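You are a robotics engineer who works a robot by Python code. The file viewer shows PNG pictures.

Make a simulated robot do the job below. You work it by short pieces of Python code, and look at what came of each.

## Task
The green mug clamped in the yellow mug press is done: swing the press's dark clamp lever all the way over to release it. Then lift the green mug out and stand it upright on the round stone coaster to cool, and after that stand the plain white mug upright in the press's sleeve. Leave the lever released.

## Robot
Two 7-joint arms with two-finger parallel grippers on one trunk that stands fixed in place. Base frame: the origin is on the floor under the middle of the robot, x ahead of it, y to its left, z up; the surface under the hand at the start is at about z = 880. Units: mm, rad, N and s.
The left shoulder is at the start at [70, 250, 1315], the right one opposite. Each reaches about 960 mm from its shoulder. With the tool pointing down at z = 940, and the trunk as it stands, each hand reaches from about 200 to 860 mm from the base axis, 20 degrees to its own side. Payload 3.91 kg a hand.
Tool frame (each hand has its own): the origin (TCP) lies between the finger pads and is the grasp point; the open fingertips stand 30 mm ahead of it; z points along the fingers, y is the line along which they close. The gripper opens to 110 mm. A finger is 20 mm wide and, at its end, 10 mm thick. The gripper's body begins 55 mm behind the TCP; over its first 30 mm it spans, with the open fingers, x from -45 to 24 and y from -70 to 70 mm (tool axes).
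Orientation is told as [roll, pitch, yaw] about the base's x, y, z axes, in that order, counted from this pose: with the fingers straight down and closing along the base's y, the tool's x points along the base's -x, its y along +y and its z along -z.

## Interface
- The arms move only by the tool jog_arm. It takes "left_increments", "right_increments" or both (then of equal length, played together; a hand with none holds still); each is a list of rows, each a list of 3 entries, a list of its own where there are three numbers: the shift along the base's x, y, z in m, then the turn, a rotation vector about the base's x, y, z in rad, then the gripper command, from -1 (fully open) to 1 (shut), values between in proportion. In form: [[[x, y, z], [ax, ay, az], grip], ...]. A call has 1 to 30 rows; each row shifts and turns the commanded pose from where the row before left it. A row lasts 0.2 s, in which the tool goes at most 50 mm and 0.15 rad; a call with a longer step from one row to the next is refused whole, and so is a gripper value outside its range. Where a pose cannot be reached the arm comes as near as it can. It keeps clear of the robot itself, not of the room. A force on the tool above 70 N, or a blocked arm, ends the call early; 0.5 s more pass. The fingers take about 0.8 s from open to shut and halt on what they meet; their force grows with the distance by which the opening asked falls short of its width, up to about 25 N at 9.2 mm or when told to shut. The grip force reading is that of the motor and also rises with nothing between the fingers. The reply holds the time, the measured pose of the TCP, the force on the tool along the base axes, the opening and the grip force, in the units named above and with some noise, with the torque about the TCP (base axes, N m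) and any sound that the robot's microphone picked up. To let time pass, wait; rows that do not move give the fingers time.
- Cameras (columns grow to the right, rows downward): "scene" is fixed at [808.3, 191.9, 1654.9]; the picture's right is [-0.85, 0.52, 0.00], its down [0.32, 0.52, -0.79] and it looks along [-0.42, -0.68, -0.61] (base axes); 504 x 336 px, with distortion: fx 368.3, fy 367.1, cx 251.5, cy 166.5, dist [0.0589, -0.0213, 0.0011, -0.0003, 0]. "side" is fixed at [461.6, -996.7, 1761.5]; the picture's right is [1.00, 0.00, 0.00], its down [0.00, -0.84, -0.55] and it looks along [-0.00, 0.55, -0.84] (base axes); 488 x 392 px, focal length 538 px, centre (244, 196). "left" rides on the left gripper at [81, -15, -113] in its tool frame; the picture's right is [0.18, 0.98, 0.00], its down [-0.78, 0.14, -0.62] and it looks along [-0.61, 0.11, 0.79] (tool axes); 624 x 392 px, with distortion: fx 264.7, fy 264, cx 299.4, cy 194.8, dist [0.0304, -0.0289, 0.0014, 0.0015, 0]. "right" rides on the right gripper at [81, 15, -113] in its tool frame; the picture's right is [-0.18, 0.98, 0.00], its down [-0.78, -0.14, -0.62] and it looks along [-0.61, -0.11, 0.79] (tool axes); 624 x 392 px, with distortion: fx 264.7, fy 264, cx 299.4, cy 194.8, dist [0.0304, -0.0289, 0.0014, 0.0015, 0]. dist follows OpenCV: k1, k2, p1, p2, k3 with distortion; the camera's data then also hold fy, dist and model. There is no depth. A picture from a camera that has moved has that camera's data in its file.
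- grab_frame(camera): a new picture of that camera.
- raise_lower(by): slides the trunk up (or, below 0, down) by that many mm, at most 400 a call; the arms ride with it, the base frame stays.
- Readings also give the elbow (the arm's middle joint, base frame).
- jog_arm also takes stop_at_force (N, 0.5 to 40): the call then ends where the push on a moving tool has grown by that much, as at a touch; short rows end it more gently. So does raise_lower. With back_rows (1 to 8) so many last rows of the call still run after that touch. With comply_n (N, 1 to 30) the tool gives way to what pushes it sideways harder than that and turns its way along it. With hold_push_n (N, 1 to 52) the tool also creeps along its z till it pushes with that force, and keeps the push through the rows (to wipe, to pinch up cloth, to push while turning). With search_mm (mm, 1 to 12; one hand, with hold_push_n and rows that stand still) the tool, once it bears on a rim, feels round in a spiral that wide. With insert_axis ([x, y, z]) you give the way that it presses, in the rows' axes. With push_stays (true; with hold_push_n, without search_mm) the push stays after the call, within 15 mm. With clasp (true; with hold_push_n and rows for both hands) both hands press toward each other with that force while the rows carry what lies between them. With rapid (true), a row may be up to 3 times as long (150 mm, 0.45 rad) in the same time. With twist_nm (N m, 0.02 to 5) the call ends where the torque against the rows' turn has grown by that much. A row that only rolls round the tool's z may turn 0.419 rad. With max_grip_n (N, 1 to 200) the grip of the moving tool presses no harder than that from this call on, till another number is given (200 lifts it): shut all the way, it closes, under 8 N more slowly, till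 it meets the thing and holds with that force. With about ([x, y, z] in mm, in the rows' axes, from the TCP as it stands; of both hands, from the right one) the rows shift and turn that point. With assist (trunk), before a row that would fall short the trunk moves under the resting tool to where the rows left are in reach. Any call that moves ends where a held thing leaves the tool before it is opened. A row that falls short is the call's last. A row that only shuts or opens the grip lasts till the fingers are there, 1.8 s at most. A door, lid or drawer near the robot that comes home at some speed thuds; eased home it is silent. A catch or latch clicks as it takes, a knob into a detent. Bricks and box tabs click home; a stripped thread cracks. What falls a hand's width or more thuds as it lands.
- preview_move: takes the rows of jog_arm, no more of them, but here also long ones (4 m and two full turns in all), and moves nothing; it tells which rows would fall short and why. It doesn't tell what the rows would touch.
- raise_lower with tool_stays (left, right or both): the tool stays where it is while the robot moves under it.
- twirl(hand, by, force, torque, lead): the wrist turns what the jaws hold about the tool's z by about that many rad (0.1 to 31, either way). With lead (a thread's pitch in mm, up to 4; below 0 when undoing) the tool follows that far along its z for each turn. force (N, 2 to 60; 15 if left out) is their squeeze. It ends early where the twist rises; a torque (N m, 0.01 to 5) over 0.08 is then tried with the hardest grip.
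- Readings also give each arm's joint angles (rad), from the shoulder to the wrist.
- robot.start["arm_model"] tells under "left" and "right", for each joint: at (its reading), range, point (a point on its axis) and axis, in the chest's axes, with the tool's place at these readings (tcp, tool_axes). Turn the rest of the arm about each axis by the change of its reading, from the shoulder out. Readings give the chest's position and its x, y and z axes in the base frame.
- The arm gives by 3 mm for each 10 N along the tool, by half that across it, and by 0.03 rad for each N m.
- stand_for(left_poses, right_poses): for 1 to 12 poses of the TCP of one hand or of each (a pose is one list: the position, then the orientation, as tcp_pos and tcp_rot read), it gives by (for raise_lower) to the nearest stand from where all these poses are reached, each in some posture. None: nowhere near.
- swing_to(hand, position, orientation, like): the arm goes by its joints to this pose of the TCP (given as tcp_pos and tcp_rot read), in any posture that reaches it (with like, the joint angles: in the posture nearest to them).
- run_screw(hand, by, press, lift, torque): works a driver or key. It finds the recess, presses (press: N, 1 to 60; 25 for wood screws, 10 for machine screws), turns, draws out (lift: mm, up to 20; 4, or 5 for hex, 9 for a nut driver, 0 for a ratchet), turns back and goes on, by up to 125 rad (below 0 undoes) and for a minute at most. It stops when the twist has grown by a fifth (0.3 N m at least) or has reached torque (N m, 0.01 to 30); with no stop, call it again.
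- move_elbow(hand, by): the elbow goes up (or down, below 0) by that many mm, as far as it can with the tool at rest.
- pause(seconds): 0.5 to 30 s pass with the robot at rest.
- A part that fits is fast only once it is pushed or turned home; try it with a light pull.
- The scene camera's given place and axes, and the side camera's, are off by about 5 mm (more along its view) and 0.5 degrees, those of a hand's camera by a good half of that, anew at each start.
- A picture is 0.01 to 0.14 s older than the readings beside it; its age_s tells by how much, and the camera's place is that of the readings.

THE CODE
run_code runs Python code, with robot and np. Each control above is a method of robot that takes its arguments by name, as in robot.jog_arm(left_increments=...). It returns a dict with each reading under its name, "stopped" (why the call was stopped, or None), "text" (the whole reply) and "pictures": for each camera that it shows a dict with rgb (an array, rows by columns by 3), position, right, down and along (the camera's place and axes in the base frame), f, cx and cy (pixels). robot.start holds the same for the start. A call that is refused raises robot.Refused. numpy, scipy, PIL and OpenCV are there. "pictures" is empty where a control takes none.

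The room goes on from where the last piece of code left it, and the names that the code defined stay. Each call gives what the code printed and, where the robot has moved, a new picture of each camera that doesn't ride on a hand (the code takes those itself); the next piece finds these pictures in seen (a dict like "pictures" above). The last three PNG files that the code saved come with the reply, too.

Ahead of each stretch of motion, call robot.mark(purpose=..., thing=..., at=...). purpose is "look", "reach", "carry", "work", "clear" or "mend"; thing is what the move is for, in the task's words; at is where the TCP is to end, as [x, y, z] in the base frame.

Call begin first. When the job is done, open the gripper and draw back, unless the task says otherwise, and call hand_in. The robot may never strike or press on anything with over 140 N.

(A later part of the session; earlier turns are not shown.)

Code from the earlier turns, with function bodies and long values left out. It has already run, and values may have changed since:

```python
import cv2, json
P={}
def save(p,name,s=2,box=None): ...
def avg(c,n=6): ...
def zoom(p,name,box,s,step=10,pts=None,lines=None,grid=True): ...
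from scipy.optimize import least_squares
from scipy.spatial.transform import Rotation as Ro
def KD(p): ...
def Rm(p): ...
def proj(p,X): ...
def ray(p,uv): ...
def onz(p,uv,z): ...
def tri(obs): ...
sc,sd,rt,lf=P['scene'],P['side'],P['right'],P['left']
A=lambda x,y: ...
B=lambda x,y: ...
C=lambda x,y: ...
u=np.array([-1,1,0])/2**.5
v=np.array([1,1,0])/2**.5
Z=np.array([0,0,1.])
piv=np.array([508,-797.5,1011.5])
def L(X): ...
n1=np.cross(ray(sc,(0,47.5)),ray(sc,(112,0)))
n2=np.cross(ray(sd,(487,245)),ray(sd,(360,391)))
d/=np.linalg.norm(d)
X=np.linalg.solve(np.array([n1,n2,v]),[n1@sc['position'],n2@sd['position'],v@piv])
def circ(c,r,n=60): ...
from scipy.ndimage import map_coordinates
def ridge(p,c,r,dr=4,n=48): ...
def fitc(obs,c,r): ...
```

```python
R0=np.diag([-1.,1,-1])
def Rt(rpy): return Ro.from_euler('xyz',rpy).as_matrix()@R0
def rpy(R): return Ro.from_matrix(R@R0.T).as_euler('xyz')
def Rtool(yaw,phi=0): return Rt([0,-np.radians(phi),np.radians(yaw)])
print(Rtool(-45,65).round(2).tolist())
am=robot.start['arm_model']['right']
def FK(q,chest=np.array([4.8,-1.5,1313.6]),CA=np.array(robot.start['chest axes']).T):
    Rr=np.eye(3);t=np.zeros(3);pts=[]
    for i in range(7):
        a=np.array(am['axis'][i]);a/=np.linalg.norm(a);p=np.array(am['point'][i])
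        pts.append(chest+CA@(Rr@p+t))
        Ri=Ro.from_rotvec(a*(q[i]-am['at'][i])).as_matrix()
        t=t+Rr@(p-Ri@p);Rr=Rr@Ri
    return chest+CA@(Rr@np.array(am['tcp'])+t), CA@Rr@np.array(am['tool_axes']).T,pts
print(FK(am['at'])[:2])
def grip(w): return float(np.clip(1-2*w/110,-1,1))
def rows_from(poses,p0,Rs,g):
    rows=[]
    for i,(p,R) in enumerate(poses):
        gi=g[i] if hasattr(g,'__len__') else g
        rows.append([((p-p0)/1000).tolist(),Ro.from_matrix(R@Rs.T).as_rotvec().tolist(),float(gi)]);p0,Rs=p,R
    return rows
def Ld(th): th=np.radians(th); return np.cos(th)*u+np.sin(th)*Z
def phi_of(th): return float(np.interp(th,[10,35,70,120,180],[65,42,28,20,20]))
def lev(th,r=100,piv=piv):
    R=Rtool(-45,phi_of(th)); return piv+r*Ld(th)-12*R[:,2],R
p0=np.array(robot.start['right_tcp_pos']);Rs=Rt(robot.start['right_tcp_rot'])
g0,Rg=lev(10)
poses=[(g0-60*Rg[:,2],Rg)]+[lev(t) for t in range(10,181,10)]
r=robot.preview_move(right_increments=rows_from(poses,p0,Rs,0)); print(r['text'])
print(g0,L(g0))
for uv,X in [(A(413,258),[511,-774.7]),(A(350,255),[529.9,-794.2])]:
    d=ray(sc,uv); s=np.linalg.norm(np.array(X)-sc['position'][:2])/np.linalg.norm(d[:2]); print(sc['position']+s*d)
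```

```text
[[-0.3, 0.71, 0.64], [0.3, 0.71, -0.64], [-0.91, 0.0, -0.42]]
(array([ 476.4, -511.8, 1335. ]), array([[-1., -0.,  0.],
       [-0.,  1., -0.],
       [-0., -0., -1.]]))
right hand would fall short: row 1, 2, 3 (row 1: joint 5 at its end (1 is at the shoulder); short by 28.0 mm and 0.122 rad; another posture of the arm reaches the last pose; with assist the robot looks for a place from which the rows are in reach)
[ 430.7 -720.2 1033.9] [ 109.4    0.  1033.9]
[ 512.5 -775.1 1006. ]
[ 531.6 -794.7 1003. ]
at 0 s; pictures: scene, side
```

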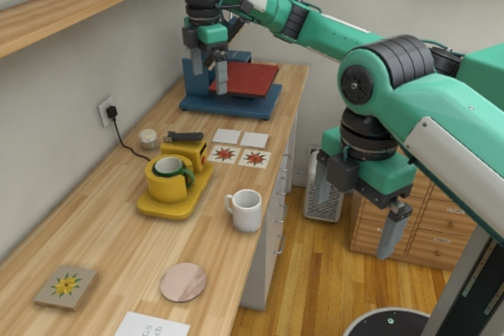

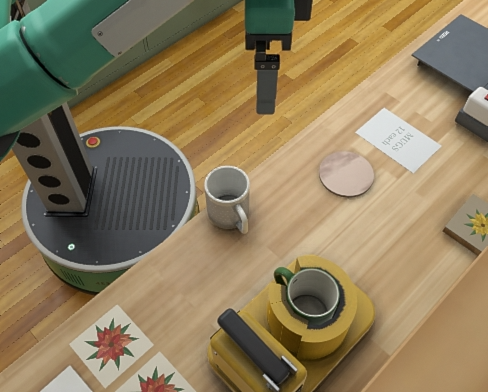

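```python
for ph0 in [55,50,45,40]:
    def phi_of(th): return float(np.interp(th,[10,30,70,120,180],[ph0,ph0-15,22,20,20]))
    g0,Rg=lev(10)
    poses=[(g0-60*Rg[:,2],Rg)]+[lev(t) for t in range(10,181,10)]
    r=robot.preview_move(right_increments=rows_from(poses,p0,Rs,0)); print(ph0,r['text'])
print(r.keys())
G=np.array([563.3,-670.7,1023.]);W=np.array([427.8,-451.8,994]);Co=np.array([662,-363,1000.])
print('white handle',tri([(sc,A(853,715)),(sd,(195+598/12-.5,155+790/12-.5))]))
for y0 in [-45]:
    poses=[(g0-60*Rg[:,2],Rg)]+[lev(t) for t in range(10,111,20)]+[(G+60*Z,Rtool(y0)),(G,Rtool(y0)),(G+120*Z,Rtool(y0)),(Co+100*Z,Rtool(y0)),(Co,Rtool(y0)),(Co+50*Z,Rtool(y0))]
    r=robot.preview_move(right_increments=rows_from(poses,p0,Rs,0)); print(y0,r['text'])
```

```text
55 every row is in reach
50 every row is in reach
45 every row is in reach
40 every row is in reach
dict_keys(['stopped', 'text', 'every row is in reach', 'pictures'])
white handle (array([ 460.4, -510.8,  941.4]), [[0.2, -0.0], [0.3, 0.1]])
-45 every row is in reach
at 0 s; pictures: scene, side
```

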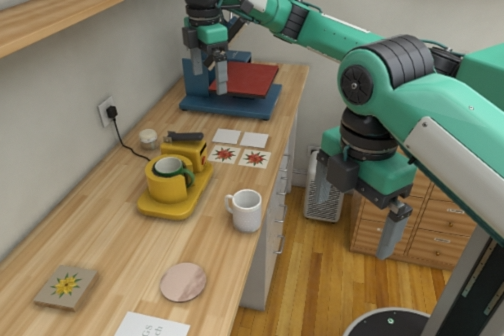

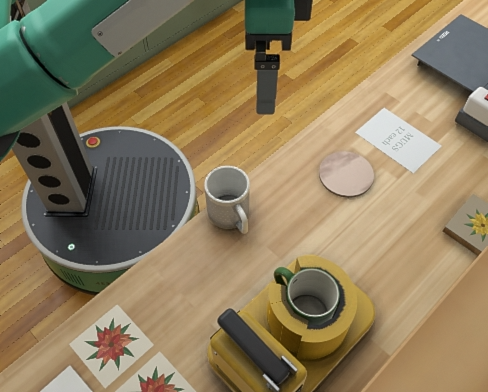

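```python
def phi_of(th): return float(np.interp(th,[10,30,70,120,180],[50,35,22,20,20]))
S={'p':p0.copy(),'R':Rs.copy(),'g':-1.0}
def rd(r):
    print('t',r['clock'],'pos',r['right_tcp_pos'],'rot',r['right_tcp_rot'],'F',r['right_contact_force'],'M',r['right_moment'],'w',r['right_grip_width'],'gf',r['right_grasp_force'],'stopped',r['stopped'])
    print('q',r['right_joint angles'],'chest',r['chest position'])
    ex=[l for l in r['text'].split('\n') if not l.startswith(('left_','right_','clock','chest','trunk'))]
    if ex: print(ex)
def run(poses,g,**kw):
    rows=rows_from(poses,S['p'],S['R'],g)
    r=robot.jog_arm(right_increments=rows,**kw); rd(r)
    if r['stopped']: S['p']=np.array(r['right_tcp_pos']);S['R']=Rt(r['right_tcp_rot'])
    else: S['p'],S['R']=poses[-1][0].copy(),poses[-1][1].copy()
    S['g']=rows[-1][2]; S['r']=r
    return r
def ease(n):
    t=np.arange(1,n+1)/n; return .5*(t*t*(3-2*t))+.5*(1-np.cos(np.pi*t))/2
def slerp(Ra,Rb,s): return Ro.from_rotvec(s*Ro.from_matrix(Rb@Ra.T).as_rotvec()).as_matrix()@Ra
def line(p,R,n,pa=None,Ra=None):
    pa=S['p'] if pa is None else pa; Ra=S['R'] if Ra is None else Ra
    return [(pa+s*(p-pa),slerp(Ra,R,s)) for s in ease(n)]
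g0,Rg=lev(10); pre=g0-65*Rg[:,2]
poses=line(pre,Rg,13)
print(robot.preview_move(right_increments=rows_from(poses,S['p'],S['R'],0))['text'])
robot.mark(purpose='reach',thing="the press's dark clamp lever",at=g0.tolist())
r=run(poses,np.linspace(-1,grip(60),13))
h1=avg('right',4); print({k:v_ for k,v_ in h1.items() if k!='rgb'})
def levbox(th,piv=piv,r0=-8,r1=115,w=14,t=8):
    a=Ld(th);n=Ld(th+90);Ls=[]
    for sv in(-1,1):
        for sn in(-1,1): Ls.append(np.array([piv+r0*a+sv*w*v+sn*t*n,piv+r1*a+sv*w*v+sn*t*n]))
    for rr in(r0,r1): Ls.append(np.array([piv+rr*a+sv*w*v+sn*t*n for sv,sn in[(-1,-1),(-1,1),(1,1),(1,-1),(-1,-1)]]))
    return Ls
save(h1,'a.png',2)
zoom(h1,'b.png',(220,60,400,260),5,lines=[proj(h1,l) for l in levbox(10)],pts=proj(h1,[piv+20*v,piv-20*v]))
```

```text
every row is in reach
t 3.6 pos [396.1, -685.8, 1078.9] rot [-0.006, -0.873, -0.781] F [0.3, -0.7, 0.0] M [0.03, -0.02, -0.06] w 60.1 gf 0.0 stopped None
q [1.796, 1.997, -2.023, 2.128, -2.621, 1.002, -1.869] chest [4.0, -3.2, 1306.4]
["right joints allow a turn about the tool's z of: [5.76, -1.92]"]
{'position': array([ 307.8, -576.7, 1089.1]), 'right': array([0.8, 0.6, 0.1]), 'down': array([-0.1, -0.1,  1. ]), 'along': array([ 0.6, -0.8, -0. ]), 'f': 264.7, 'cx': 299.4, 'cy': 194.8, 'fy': 264.0, 'dist': array([ 0., -0.,  0.,  0.,  0.]), 'model': 'radial', 'age_s': 0.03}
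at 4 s; pictures: scene, side, a.png, b.png
```

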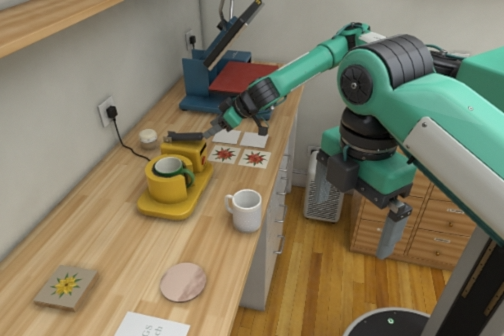

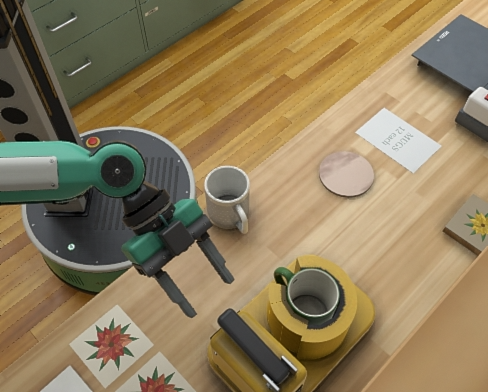

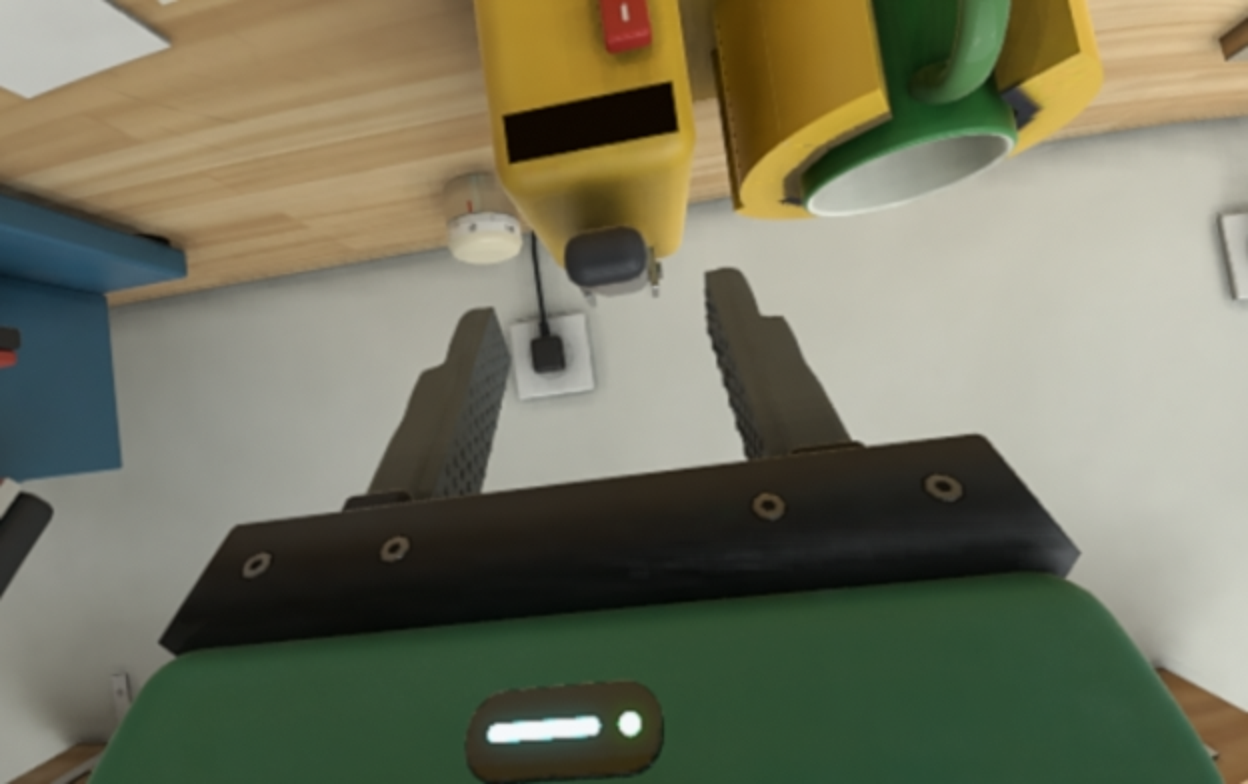

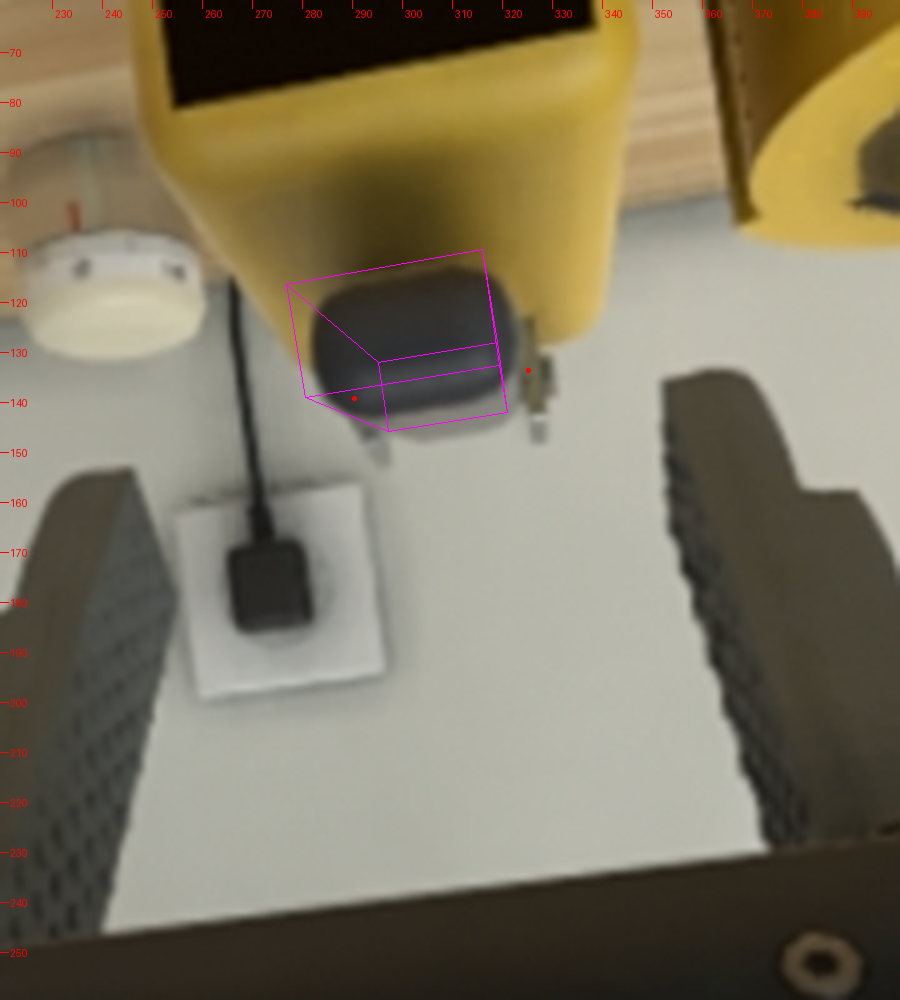

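```python
def tag(p,r): p['tp']=np.array(r['right_tcp_pos']);p['tR']=Rt(r['right_tcp_rot']);p['w']=r['right_grip_width'];return p
tag(h1,r);tag(rt,robot.start)
def tips(p):
    w=p['w']/2
    return [p['tp']+np.array([[sx*10,sy*w,zz] for sx,zz in[(1,-20),(1,30),(-1,30),(-1,-20)]])@p['tR'].T for sy in(-1,1)]
for p in(rt,h1): print((p['position']-p['tp'])@p['tR'],(Rm(p)@p['tR']).round(3).tolist())
zoom(h1,'a.png',(200,120,420,260),6,lines=[proj(h1,l) for l in tips(h1)])
zoom(rt,'b.png',(150,110,460,270),4,lines=[proj(rt,l) for l in tips(rt)])
sd1=avg('side',4);sc1=avg('scene',4)
zoom(sd1,'c.png',(130,210,310,392),6,lines=[proj(sd1,l) for l in tips(h1)+levbox(10)])
```

```text
[  80.4   14.2 -112.1] [[-0.178, 0.984, -0.001], [-0.774, -0.141, -0.617], [-0.607, -0.109, 0.787]]
[  81.8   14.6 -113.5] [[-0.178, 0.984, -0.001], [-0.777, -0.141, -0.614], [-0.604, -0.109, 0.789]]
at 4 s; pictures: a.png, b.png, c.png
```

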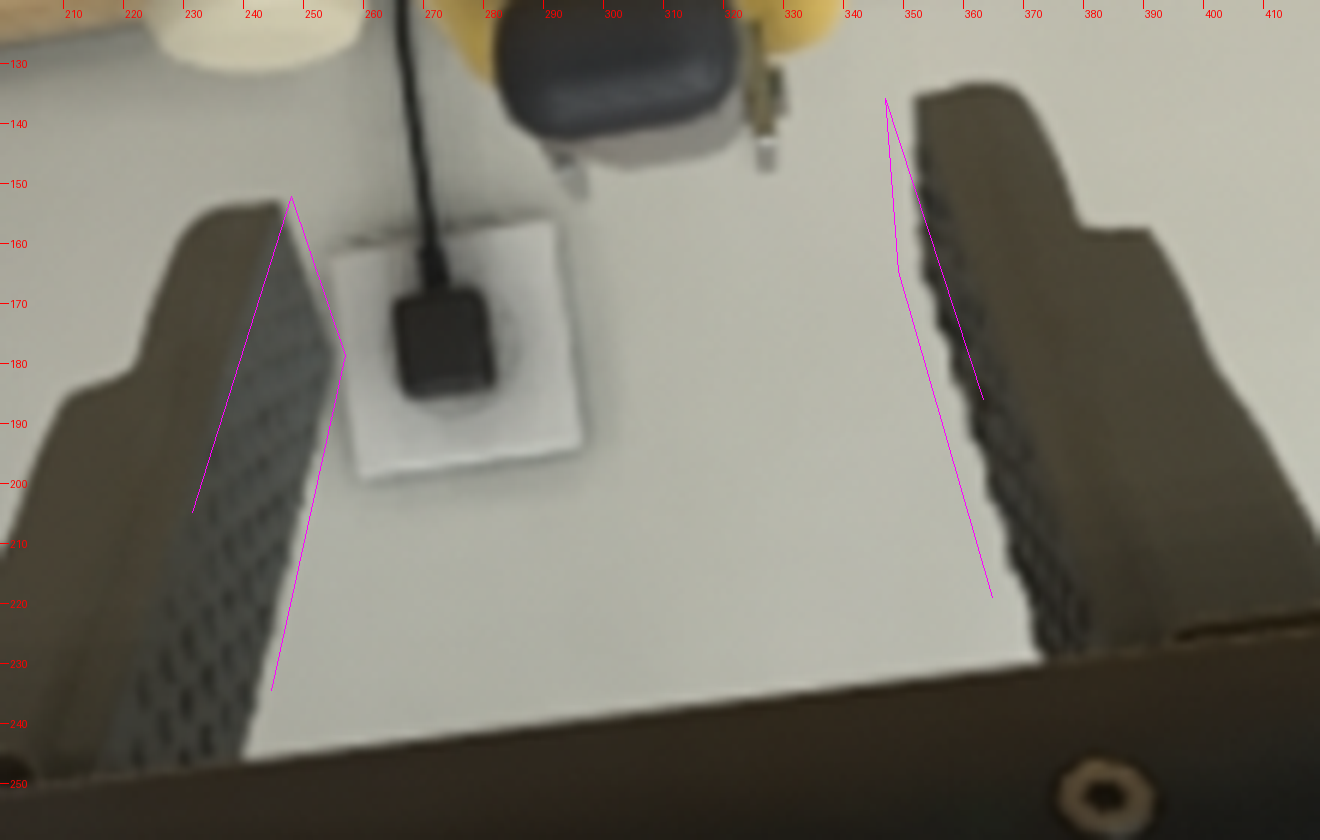

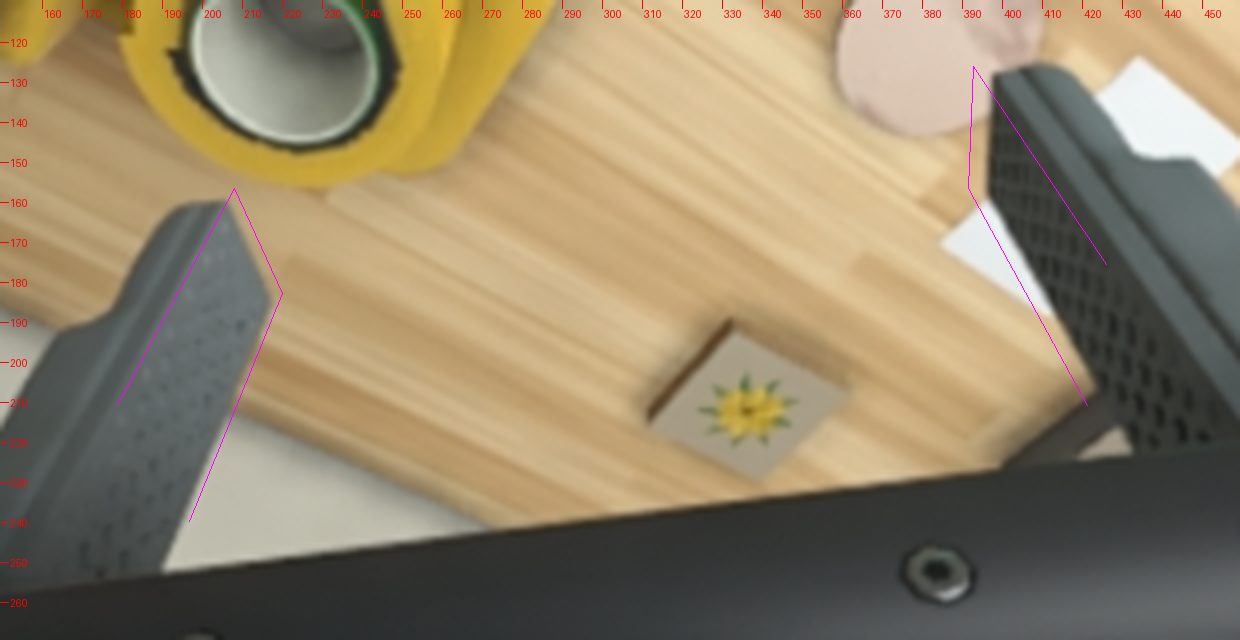

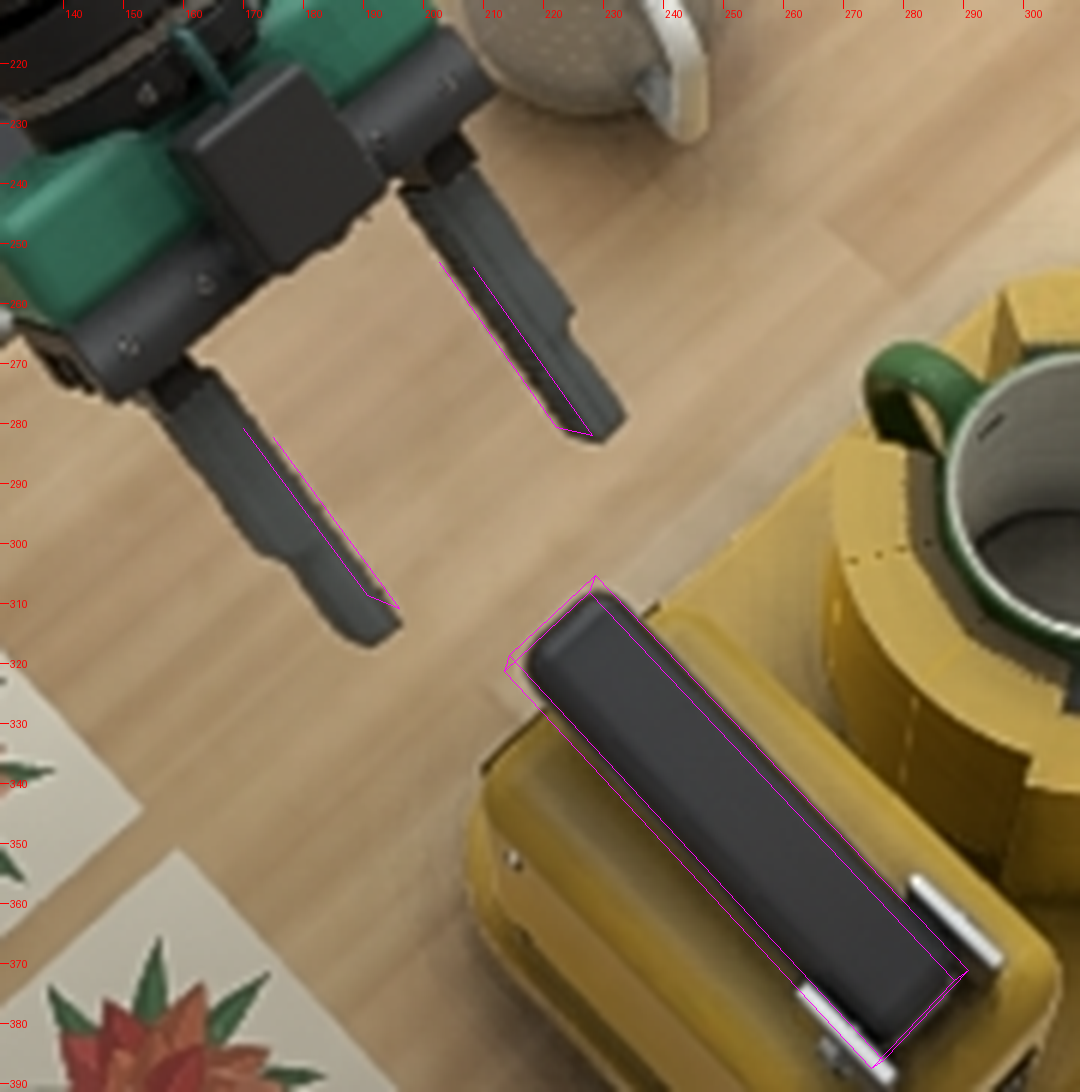

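```python
piv2=piv+1.0*v+1.0*Z
g0,Rg=lev(10,100,piv2)
robot.mark(purpose='reach',thing="the press's dark clamp lever",at=g0.tolist())
poses=line(g0,Rg,6)+[(g0,Rg)]*3
r=run(poses,[grip(60),grip(57),grip(54),grip(50),grip(47),grip(44),1,1,1])
h2=tag(avg('right',3),r)
zoom(h2,'a.png',(200,60,420,260),5,lines=[proj(h2,l) for l in levbox(10,piv2)])
```

```text
t 6.0 pos [431.6, -719.3, 1039.7] rot [-0.002, -0.866, -0.78] F [2.3, 2.2, -0.1] M [0.01, -0.06, 0.02] w 30.2 gf 24.9 stopped None
q [1.784, 1.871, -2.117, 1.946, -2.658, 0.876, -1.782] chest [4.0, -1.5, 1306.6]
["right joints allow a turn about the tool's z of: [5.76, -1.396]"]
at 6 s; pictures: scene, side, a.png
```

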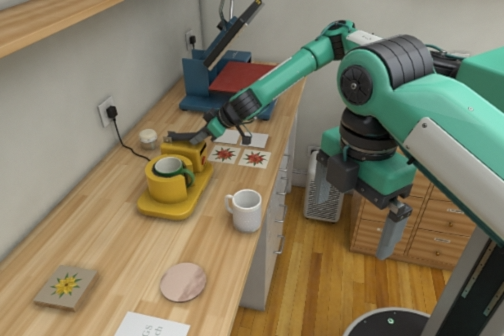

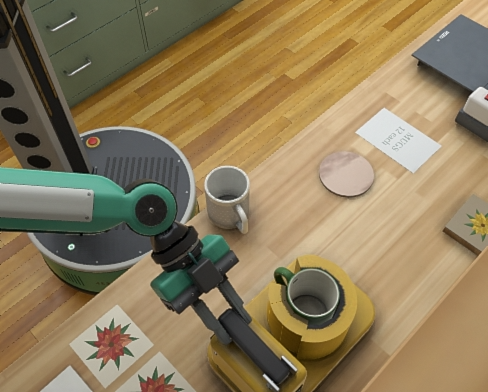

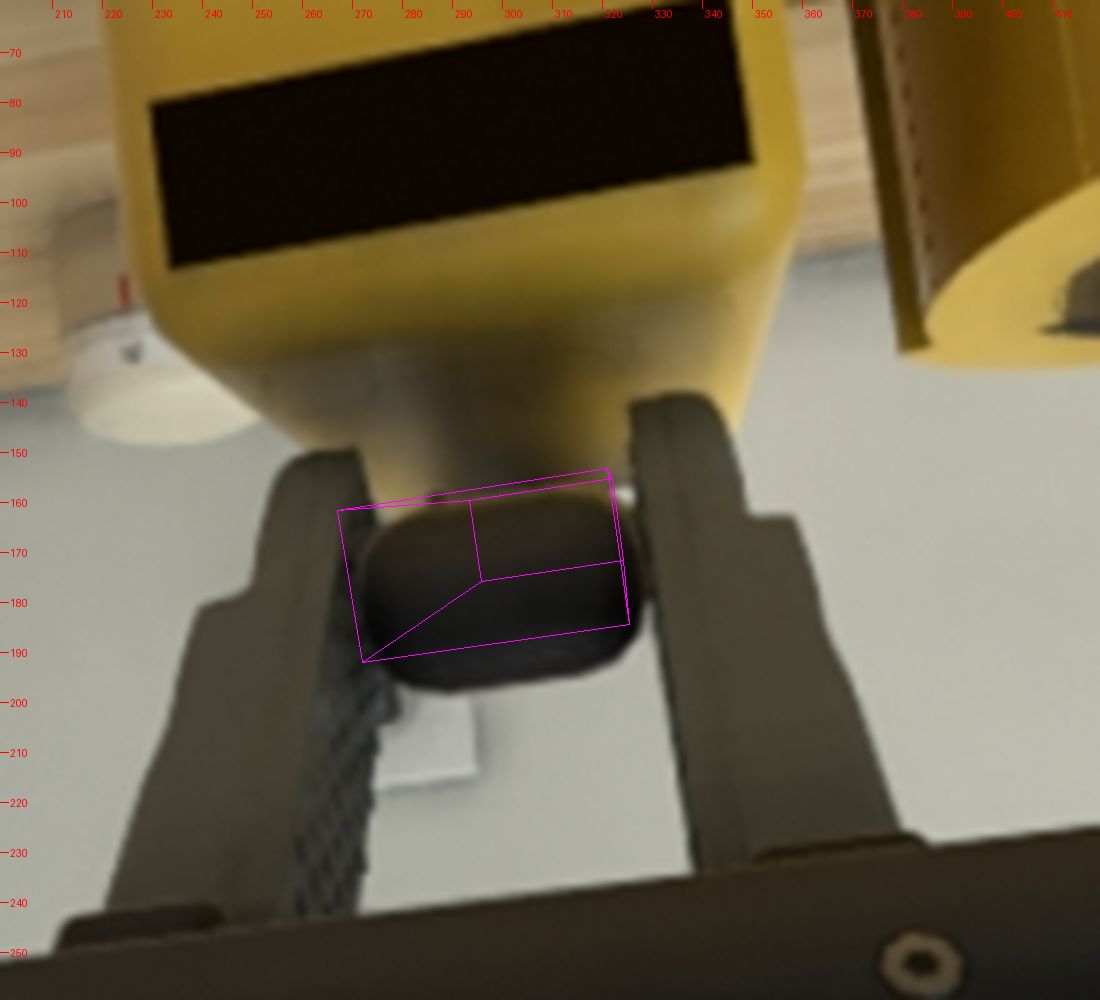

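```python
piv2=piv2+0.5*v
def fl(r): F=np.array(r['right_contact_force']); return np.array([F@u,F@v,F[2]])
robot.mark(purpose='work',thing="the press's dark clamp lever",at=lev(120,100,piv2)[0].tolist())
ths=np.arange(12.5,65.1,2.5)
r=run([lev(t,100,piv2) for t in ths],1,stop_at_force=25)
def state(r):
    Gp=np.array(r['right_tcp_pos'])+12*Rt(r['right_tcp_rot'])[:,2]-piv2
    th=np.degrees(np.arctan2(Gp[2],Gp@u)); F=np.array(r['right_contact_force'])
    print('theta',round(th,1),'r',round(np.hypot(Gp[2],Gp@u),1),'v',round(Gp@v,1),'Frad',round(F@Ld(th),1),'Ftan',round(F@Ld(th+90),1),'Fv',round(F@v,1)); return th
th=state(r)
s2=avg('side',3);c2=avg('scene',3)
zoom(s2,'a.png',(170,230,385,392),5,lines=[proj(s2,l) for l in levbox(th,piv2)])
zoom(c2,'b.png',(120,70,260,220),7,lines=[proj(c2,l) for l in levbox(th,piv2)])
```

```text
t 10.8 pos [472.1, -758.9, 1114.0] rot [0.0, -0.395, -0.782] F [-3.5, 6.2, -6.5] M [0.34, 0.41, -0.02] w 30.2 gf 25.4 stopped None
q [1.829, 1.674, -1.841, 1.576, -1.861, 1.251, -2.409] chest [4.0, -2.0, 1308.5]
["right joints allow a turn about the tool's z of: [5.411, -0.524]"]
theta 62.0 r 102.4 v 0.4 Frad -2.5 Ftan -9.1 Fv 1.9
at 11 s; pictures: scene, side, a.png, b.png
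```

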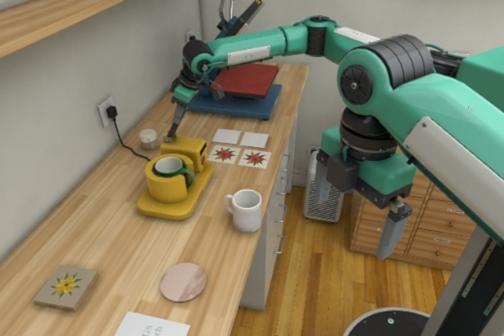

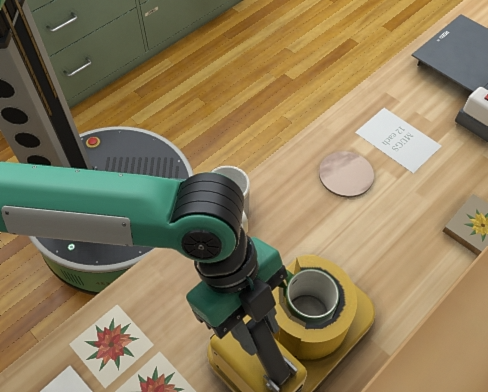

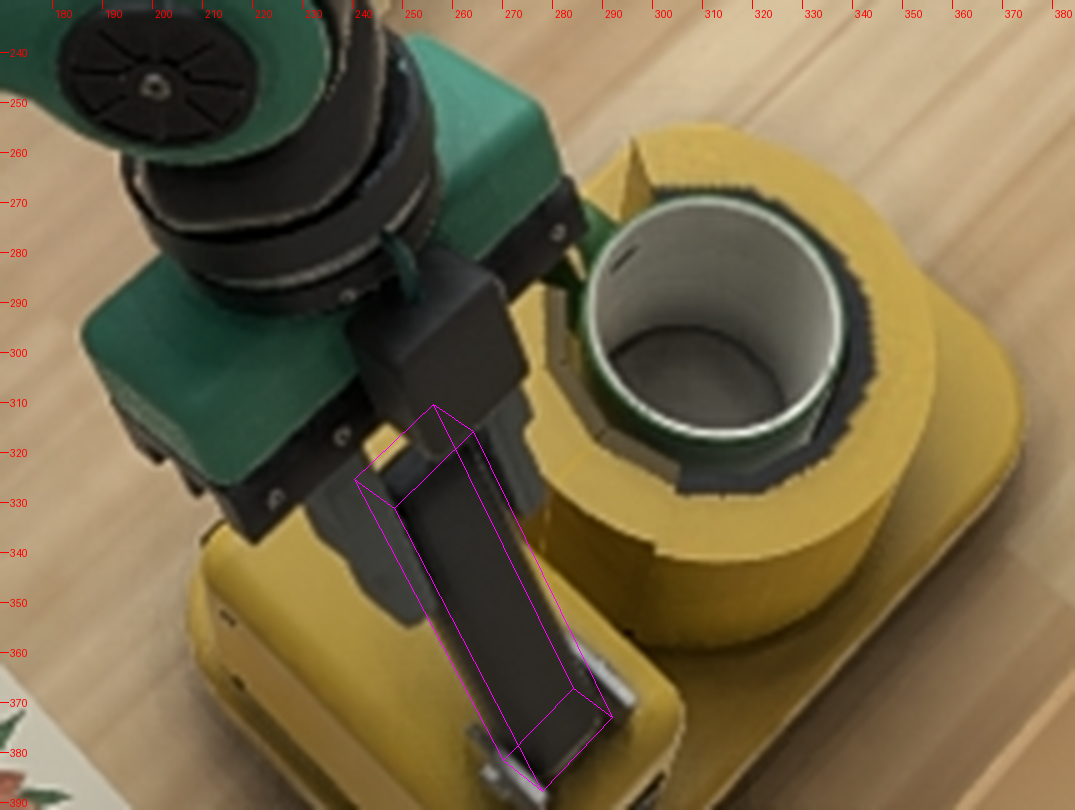

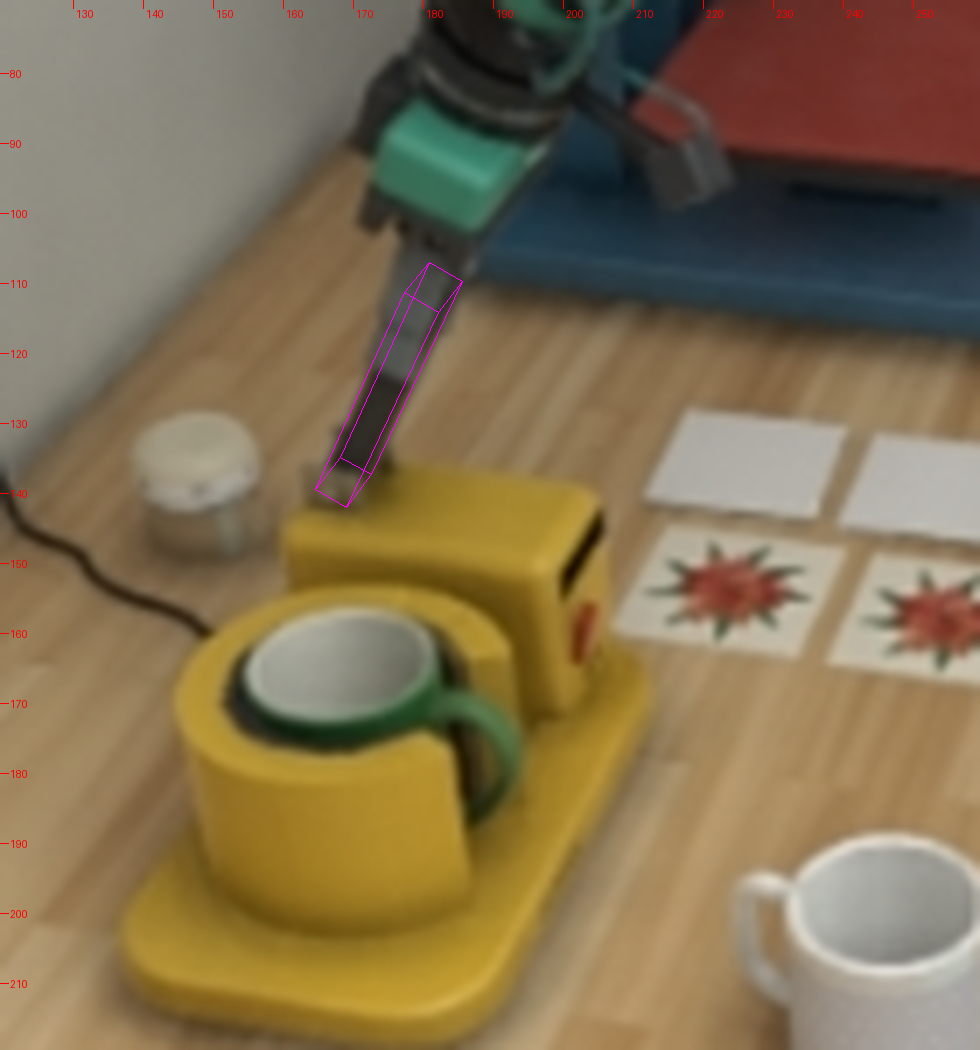

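```python
ths=np.arange(68,155.1,3)
robot.mark(purpose='work',thing="the press's dark clamp lever",at=lev(120,100,piv2)[0].tolist())
r=run([lev(t,100,piv2) for t in ths],1,stop_at_force=9)
th=state(r)
s2=avg('side',3);c2=avg('scene',3);h3=tag(avg('right',3),r)
zoom(s2,'a.png',(170,230,385,392),5,lines=[proj(s2,l) for l in levbox(th,piv2)])
zoom(c2,'b.png',(120,70,260,220),7,lines=[proj(c2,l) for l in levbox(th,piv2)])
save(h3,'c.png')
```

```text
t 12.4 pos [484.5, -771.7, 1120.7] rot [0.0, -0.375, -0.784] F [4.2, -3.5, 0.5] M [-0.13, -0.09, 0.0] w 30.2 gf 24.8 stopped stopped in row 5 (right hand): the force on the tool changed by as much as was asked; the commanded pose now lies on the row's line, as far along as the tool got
q [1.824, 1.632, -1.824, 1.497, -1.82, 1.272, -2.456] chest [5.5, -4.2, 1307.3]
["right joints allow a turn about the tool's z of: [5.411, -0.524]", "stopped in row 5 (right hand): the force on the tool changed by as much as was asked; the commanded pose now lies on the row's line, as far along as the tool got"]
theta 72.6 r 101.7 v 0.1 Frad -1.2 Ftan 5.3 Fv 0.5
at 12 s; pictures: scene, side, a.png, b.png, c.png
```

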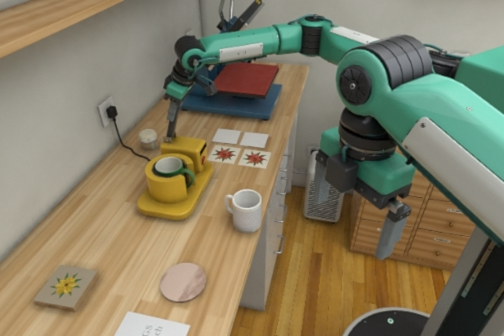

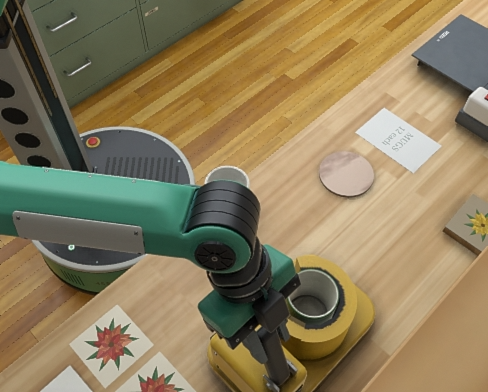

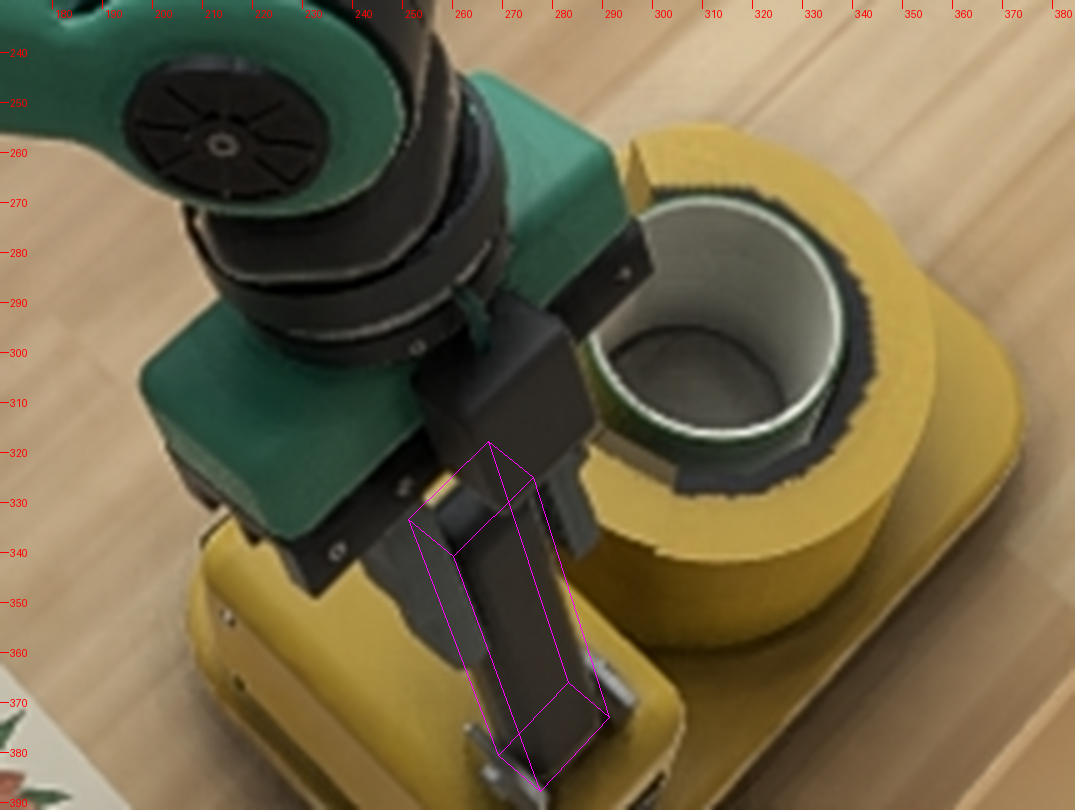

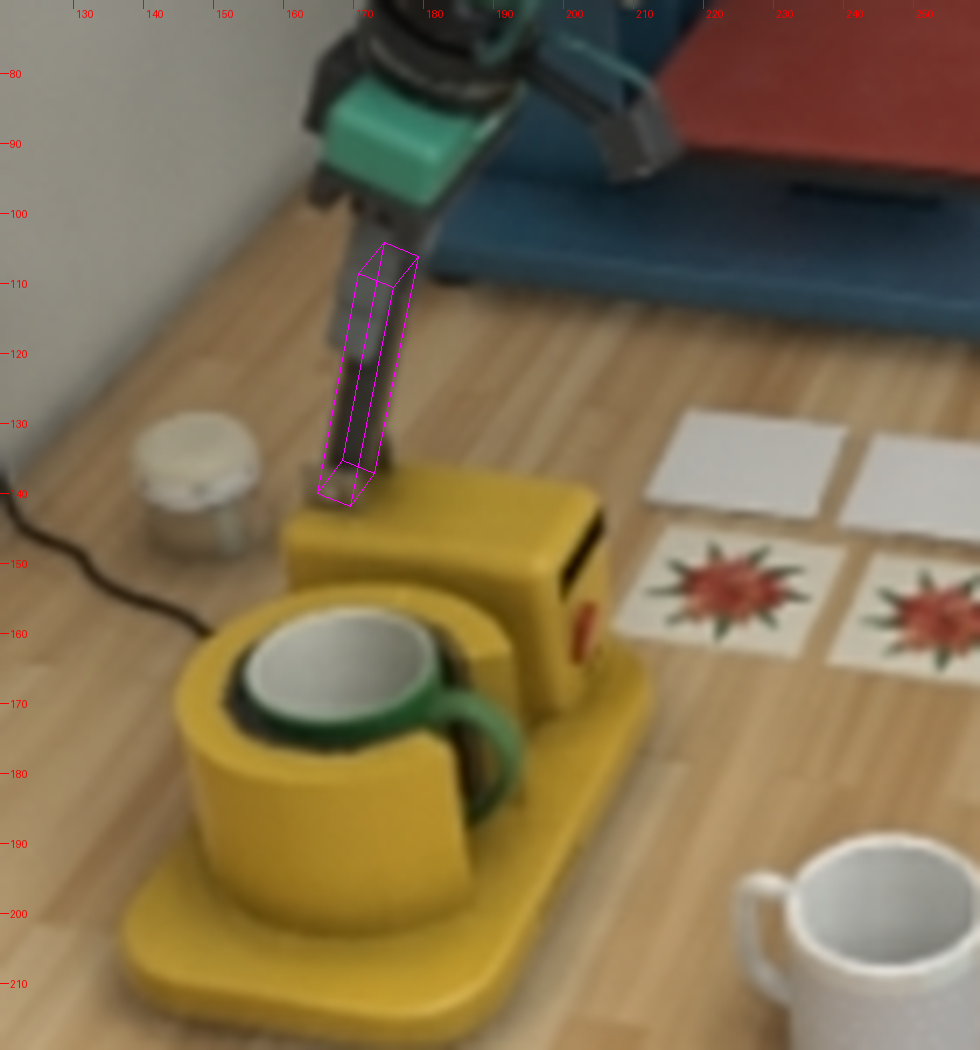

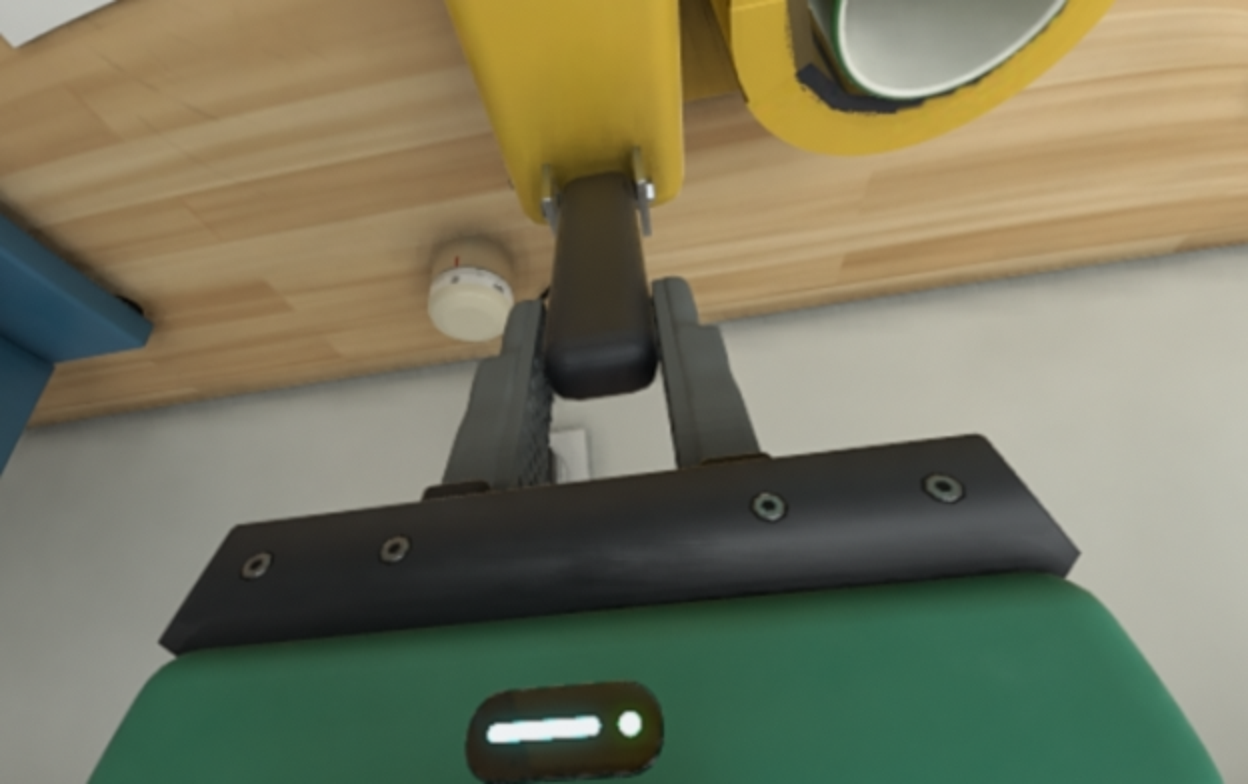

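```python
s2=avg('side',8)
zoom(s2,'a.png',(275,305,335,365),16)
zoom(sd,'b.png',(275,305,335,365),16)
zoom(h3,'c.png',(250,0,480,215),5,lines=[proj(h3,l) for l in levbox(75,piv2,w=15,t=9)],pts=proj(h3,[piv2+21*v,piv2-21*v]))
```

```text
at 12 s; pictures: a.png, b.png, c.png
```

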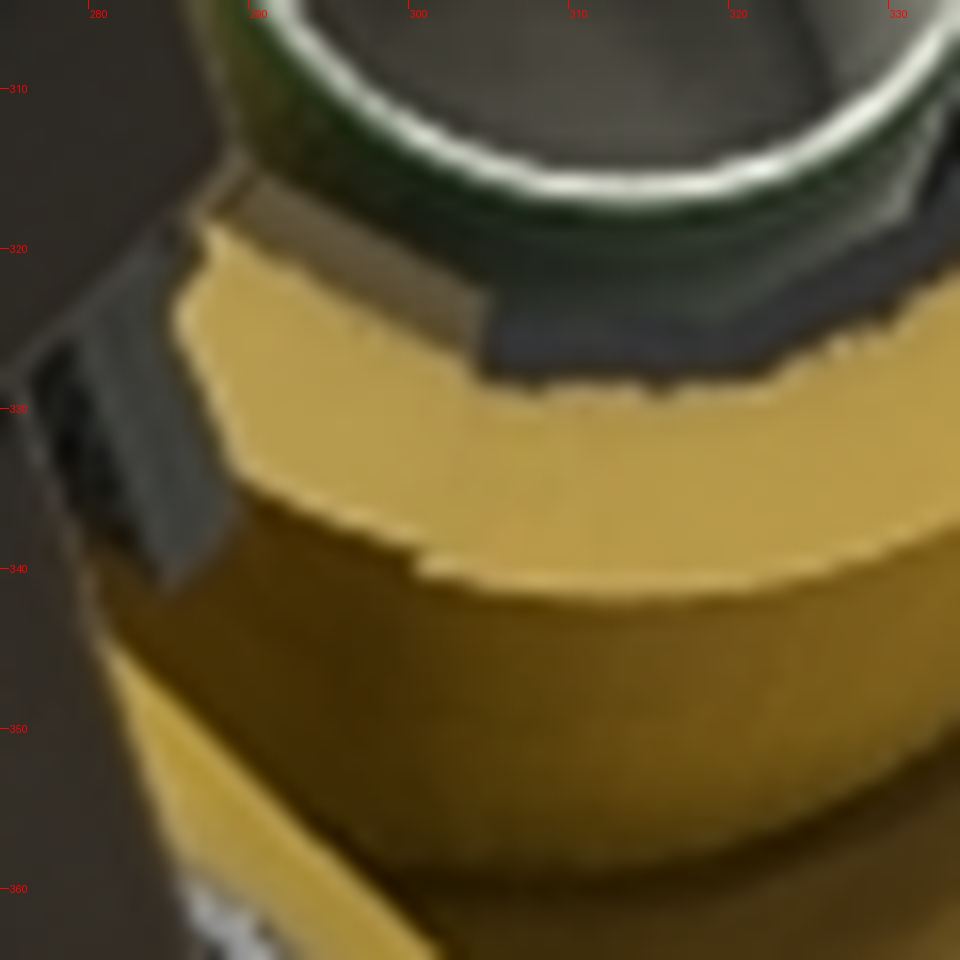

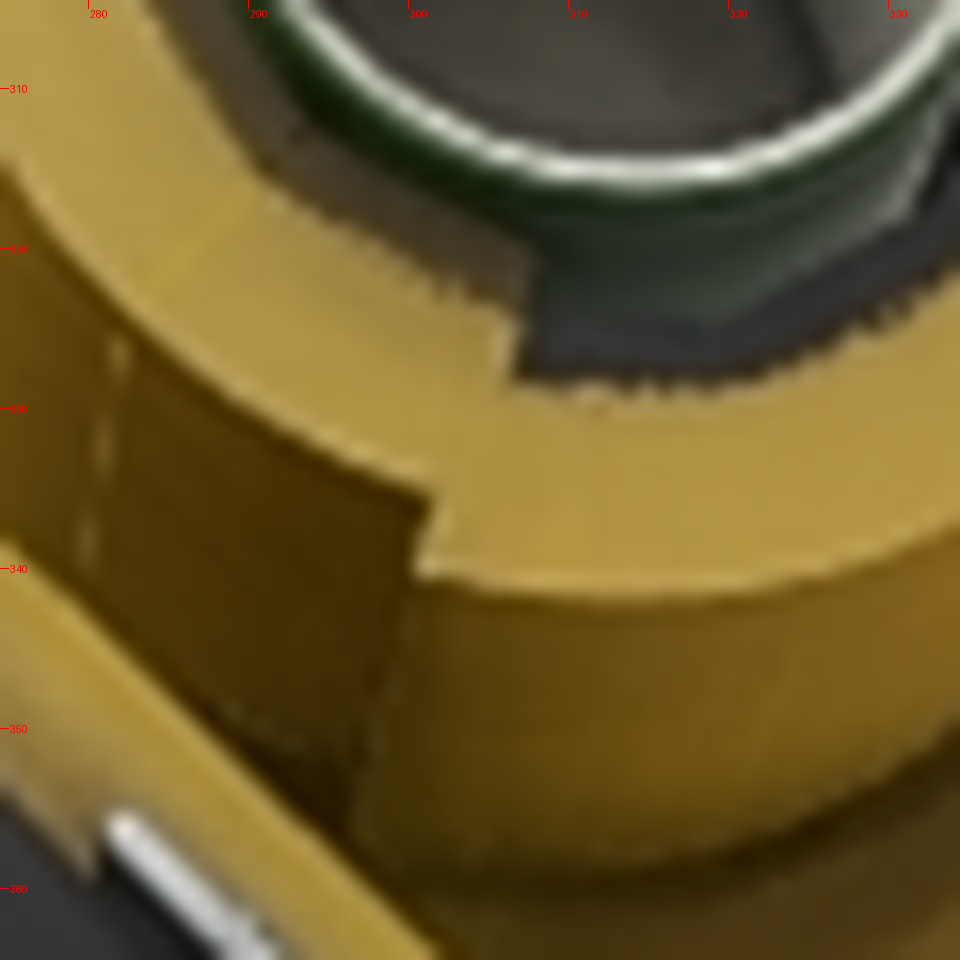

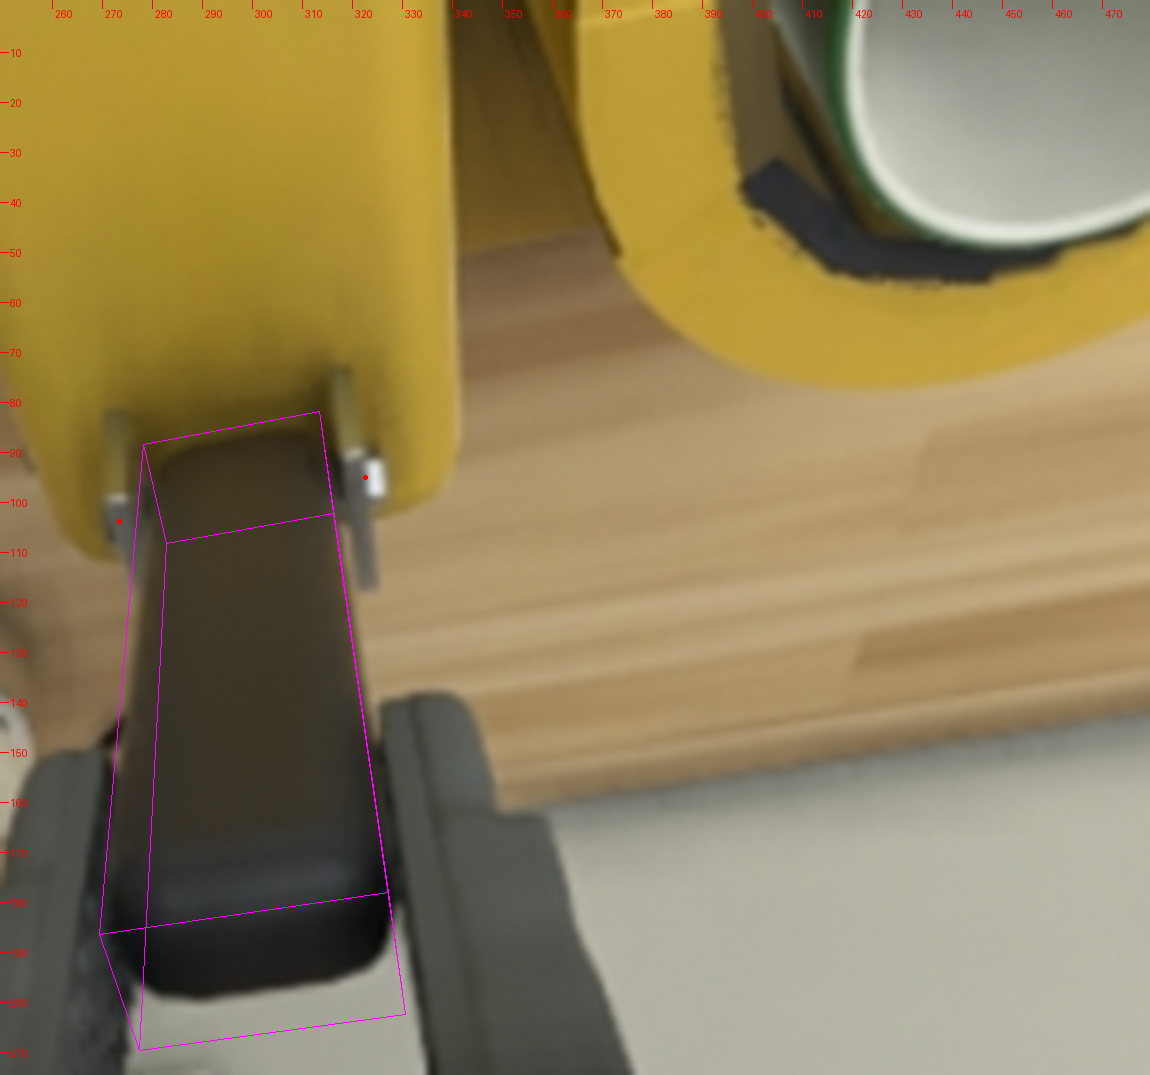

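```python
def phi_of(th): return float(np.interp(th,[72.6,95,110,180],[21.5,0,-4,-4]))
ths=np.arange(74,118,1.5)
poses=[lev(t,101,piv2) for t in ths]
pv=robot.preview_move(right_increments=rows_from(poses,S['p'],S['R'],1));print(pv['text'])
if pv['every row is in reach']:
    robot.mark(purpose='work',thing="the press's dark clamp lever",at=lev(100,101,piv2)[0].tolist())
    r=run(poses,1,stop_at_force=25)
    th=state(r)
    s2=avg('side',3);c2=avg('scene',3);h3=tag(avg('right',3),r)
    zoom(s2,'a.png',(170,230,385,392),5)
    zoom(c2,'b.png',(120,70,260,220),7,lines=[proj(c2,l) for l in levbox(th,piv2)])
    save(h3,'c.png')
```

```text
every row is in reach
at 12 s; pictures: scene, side
```

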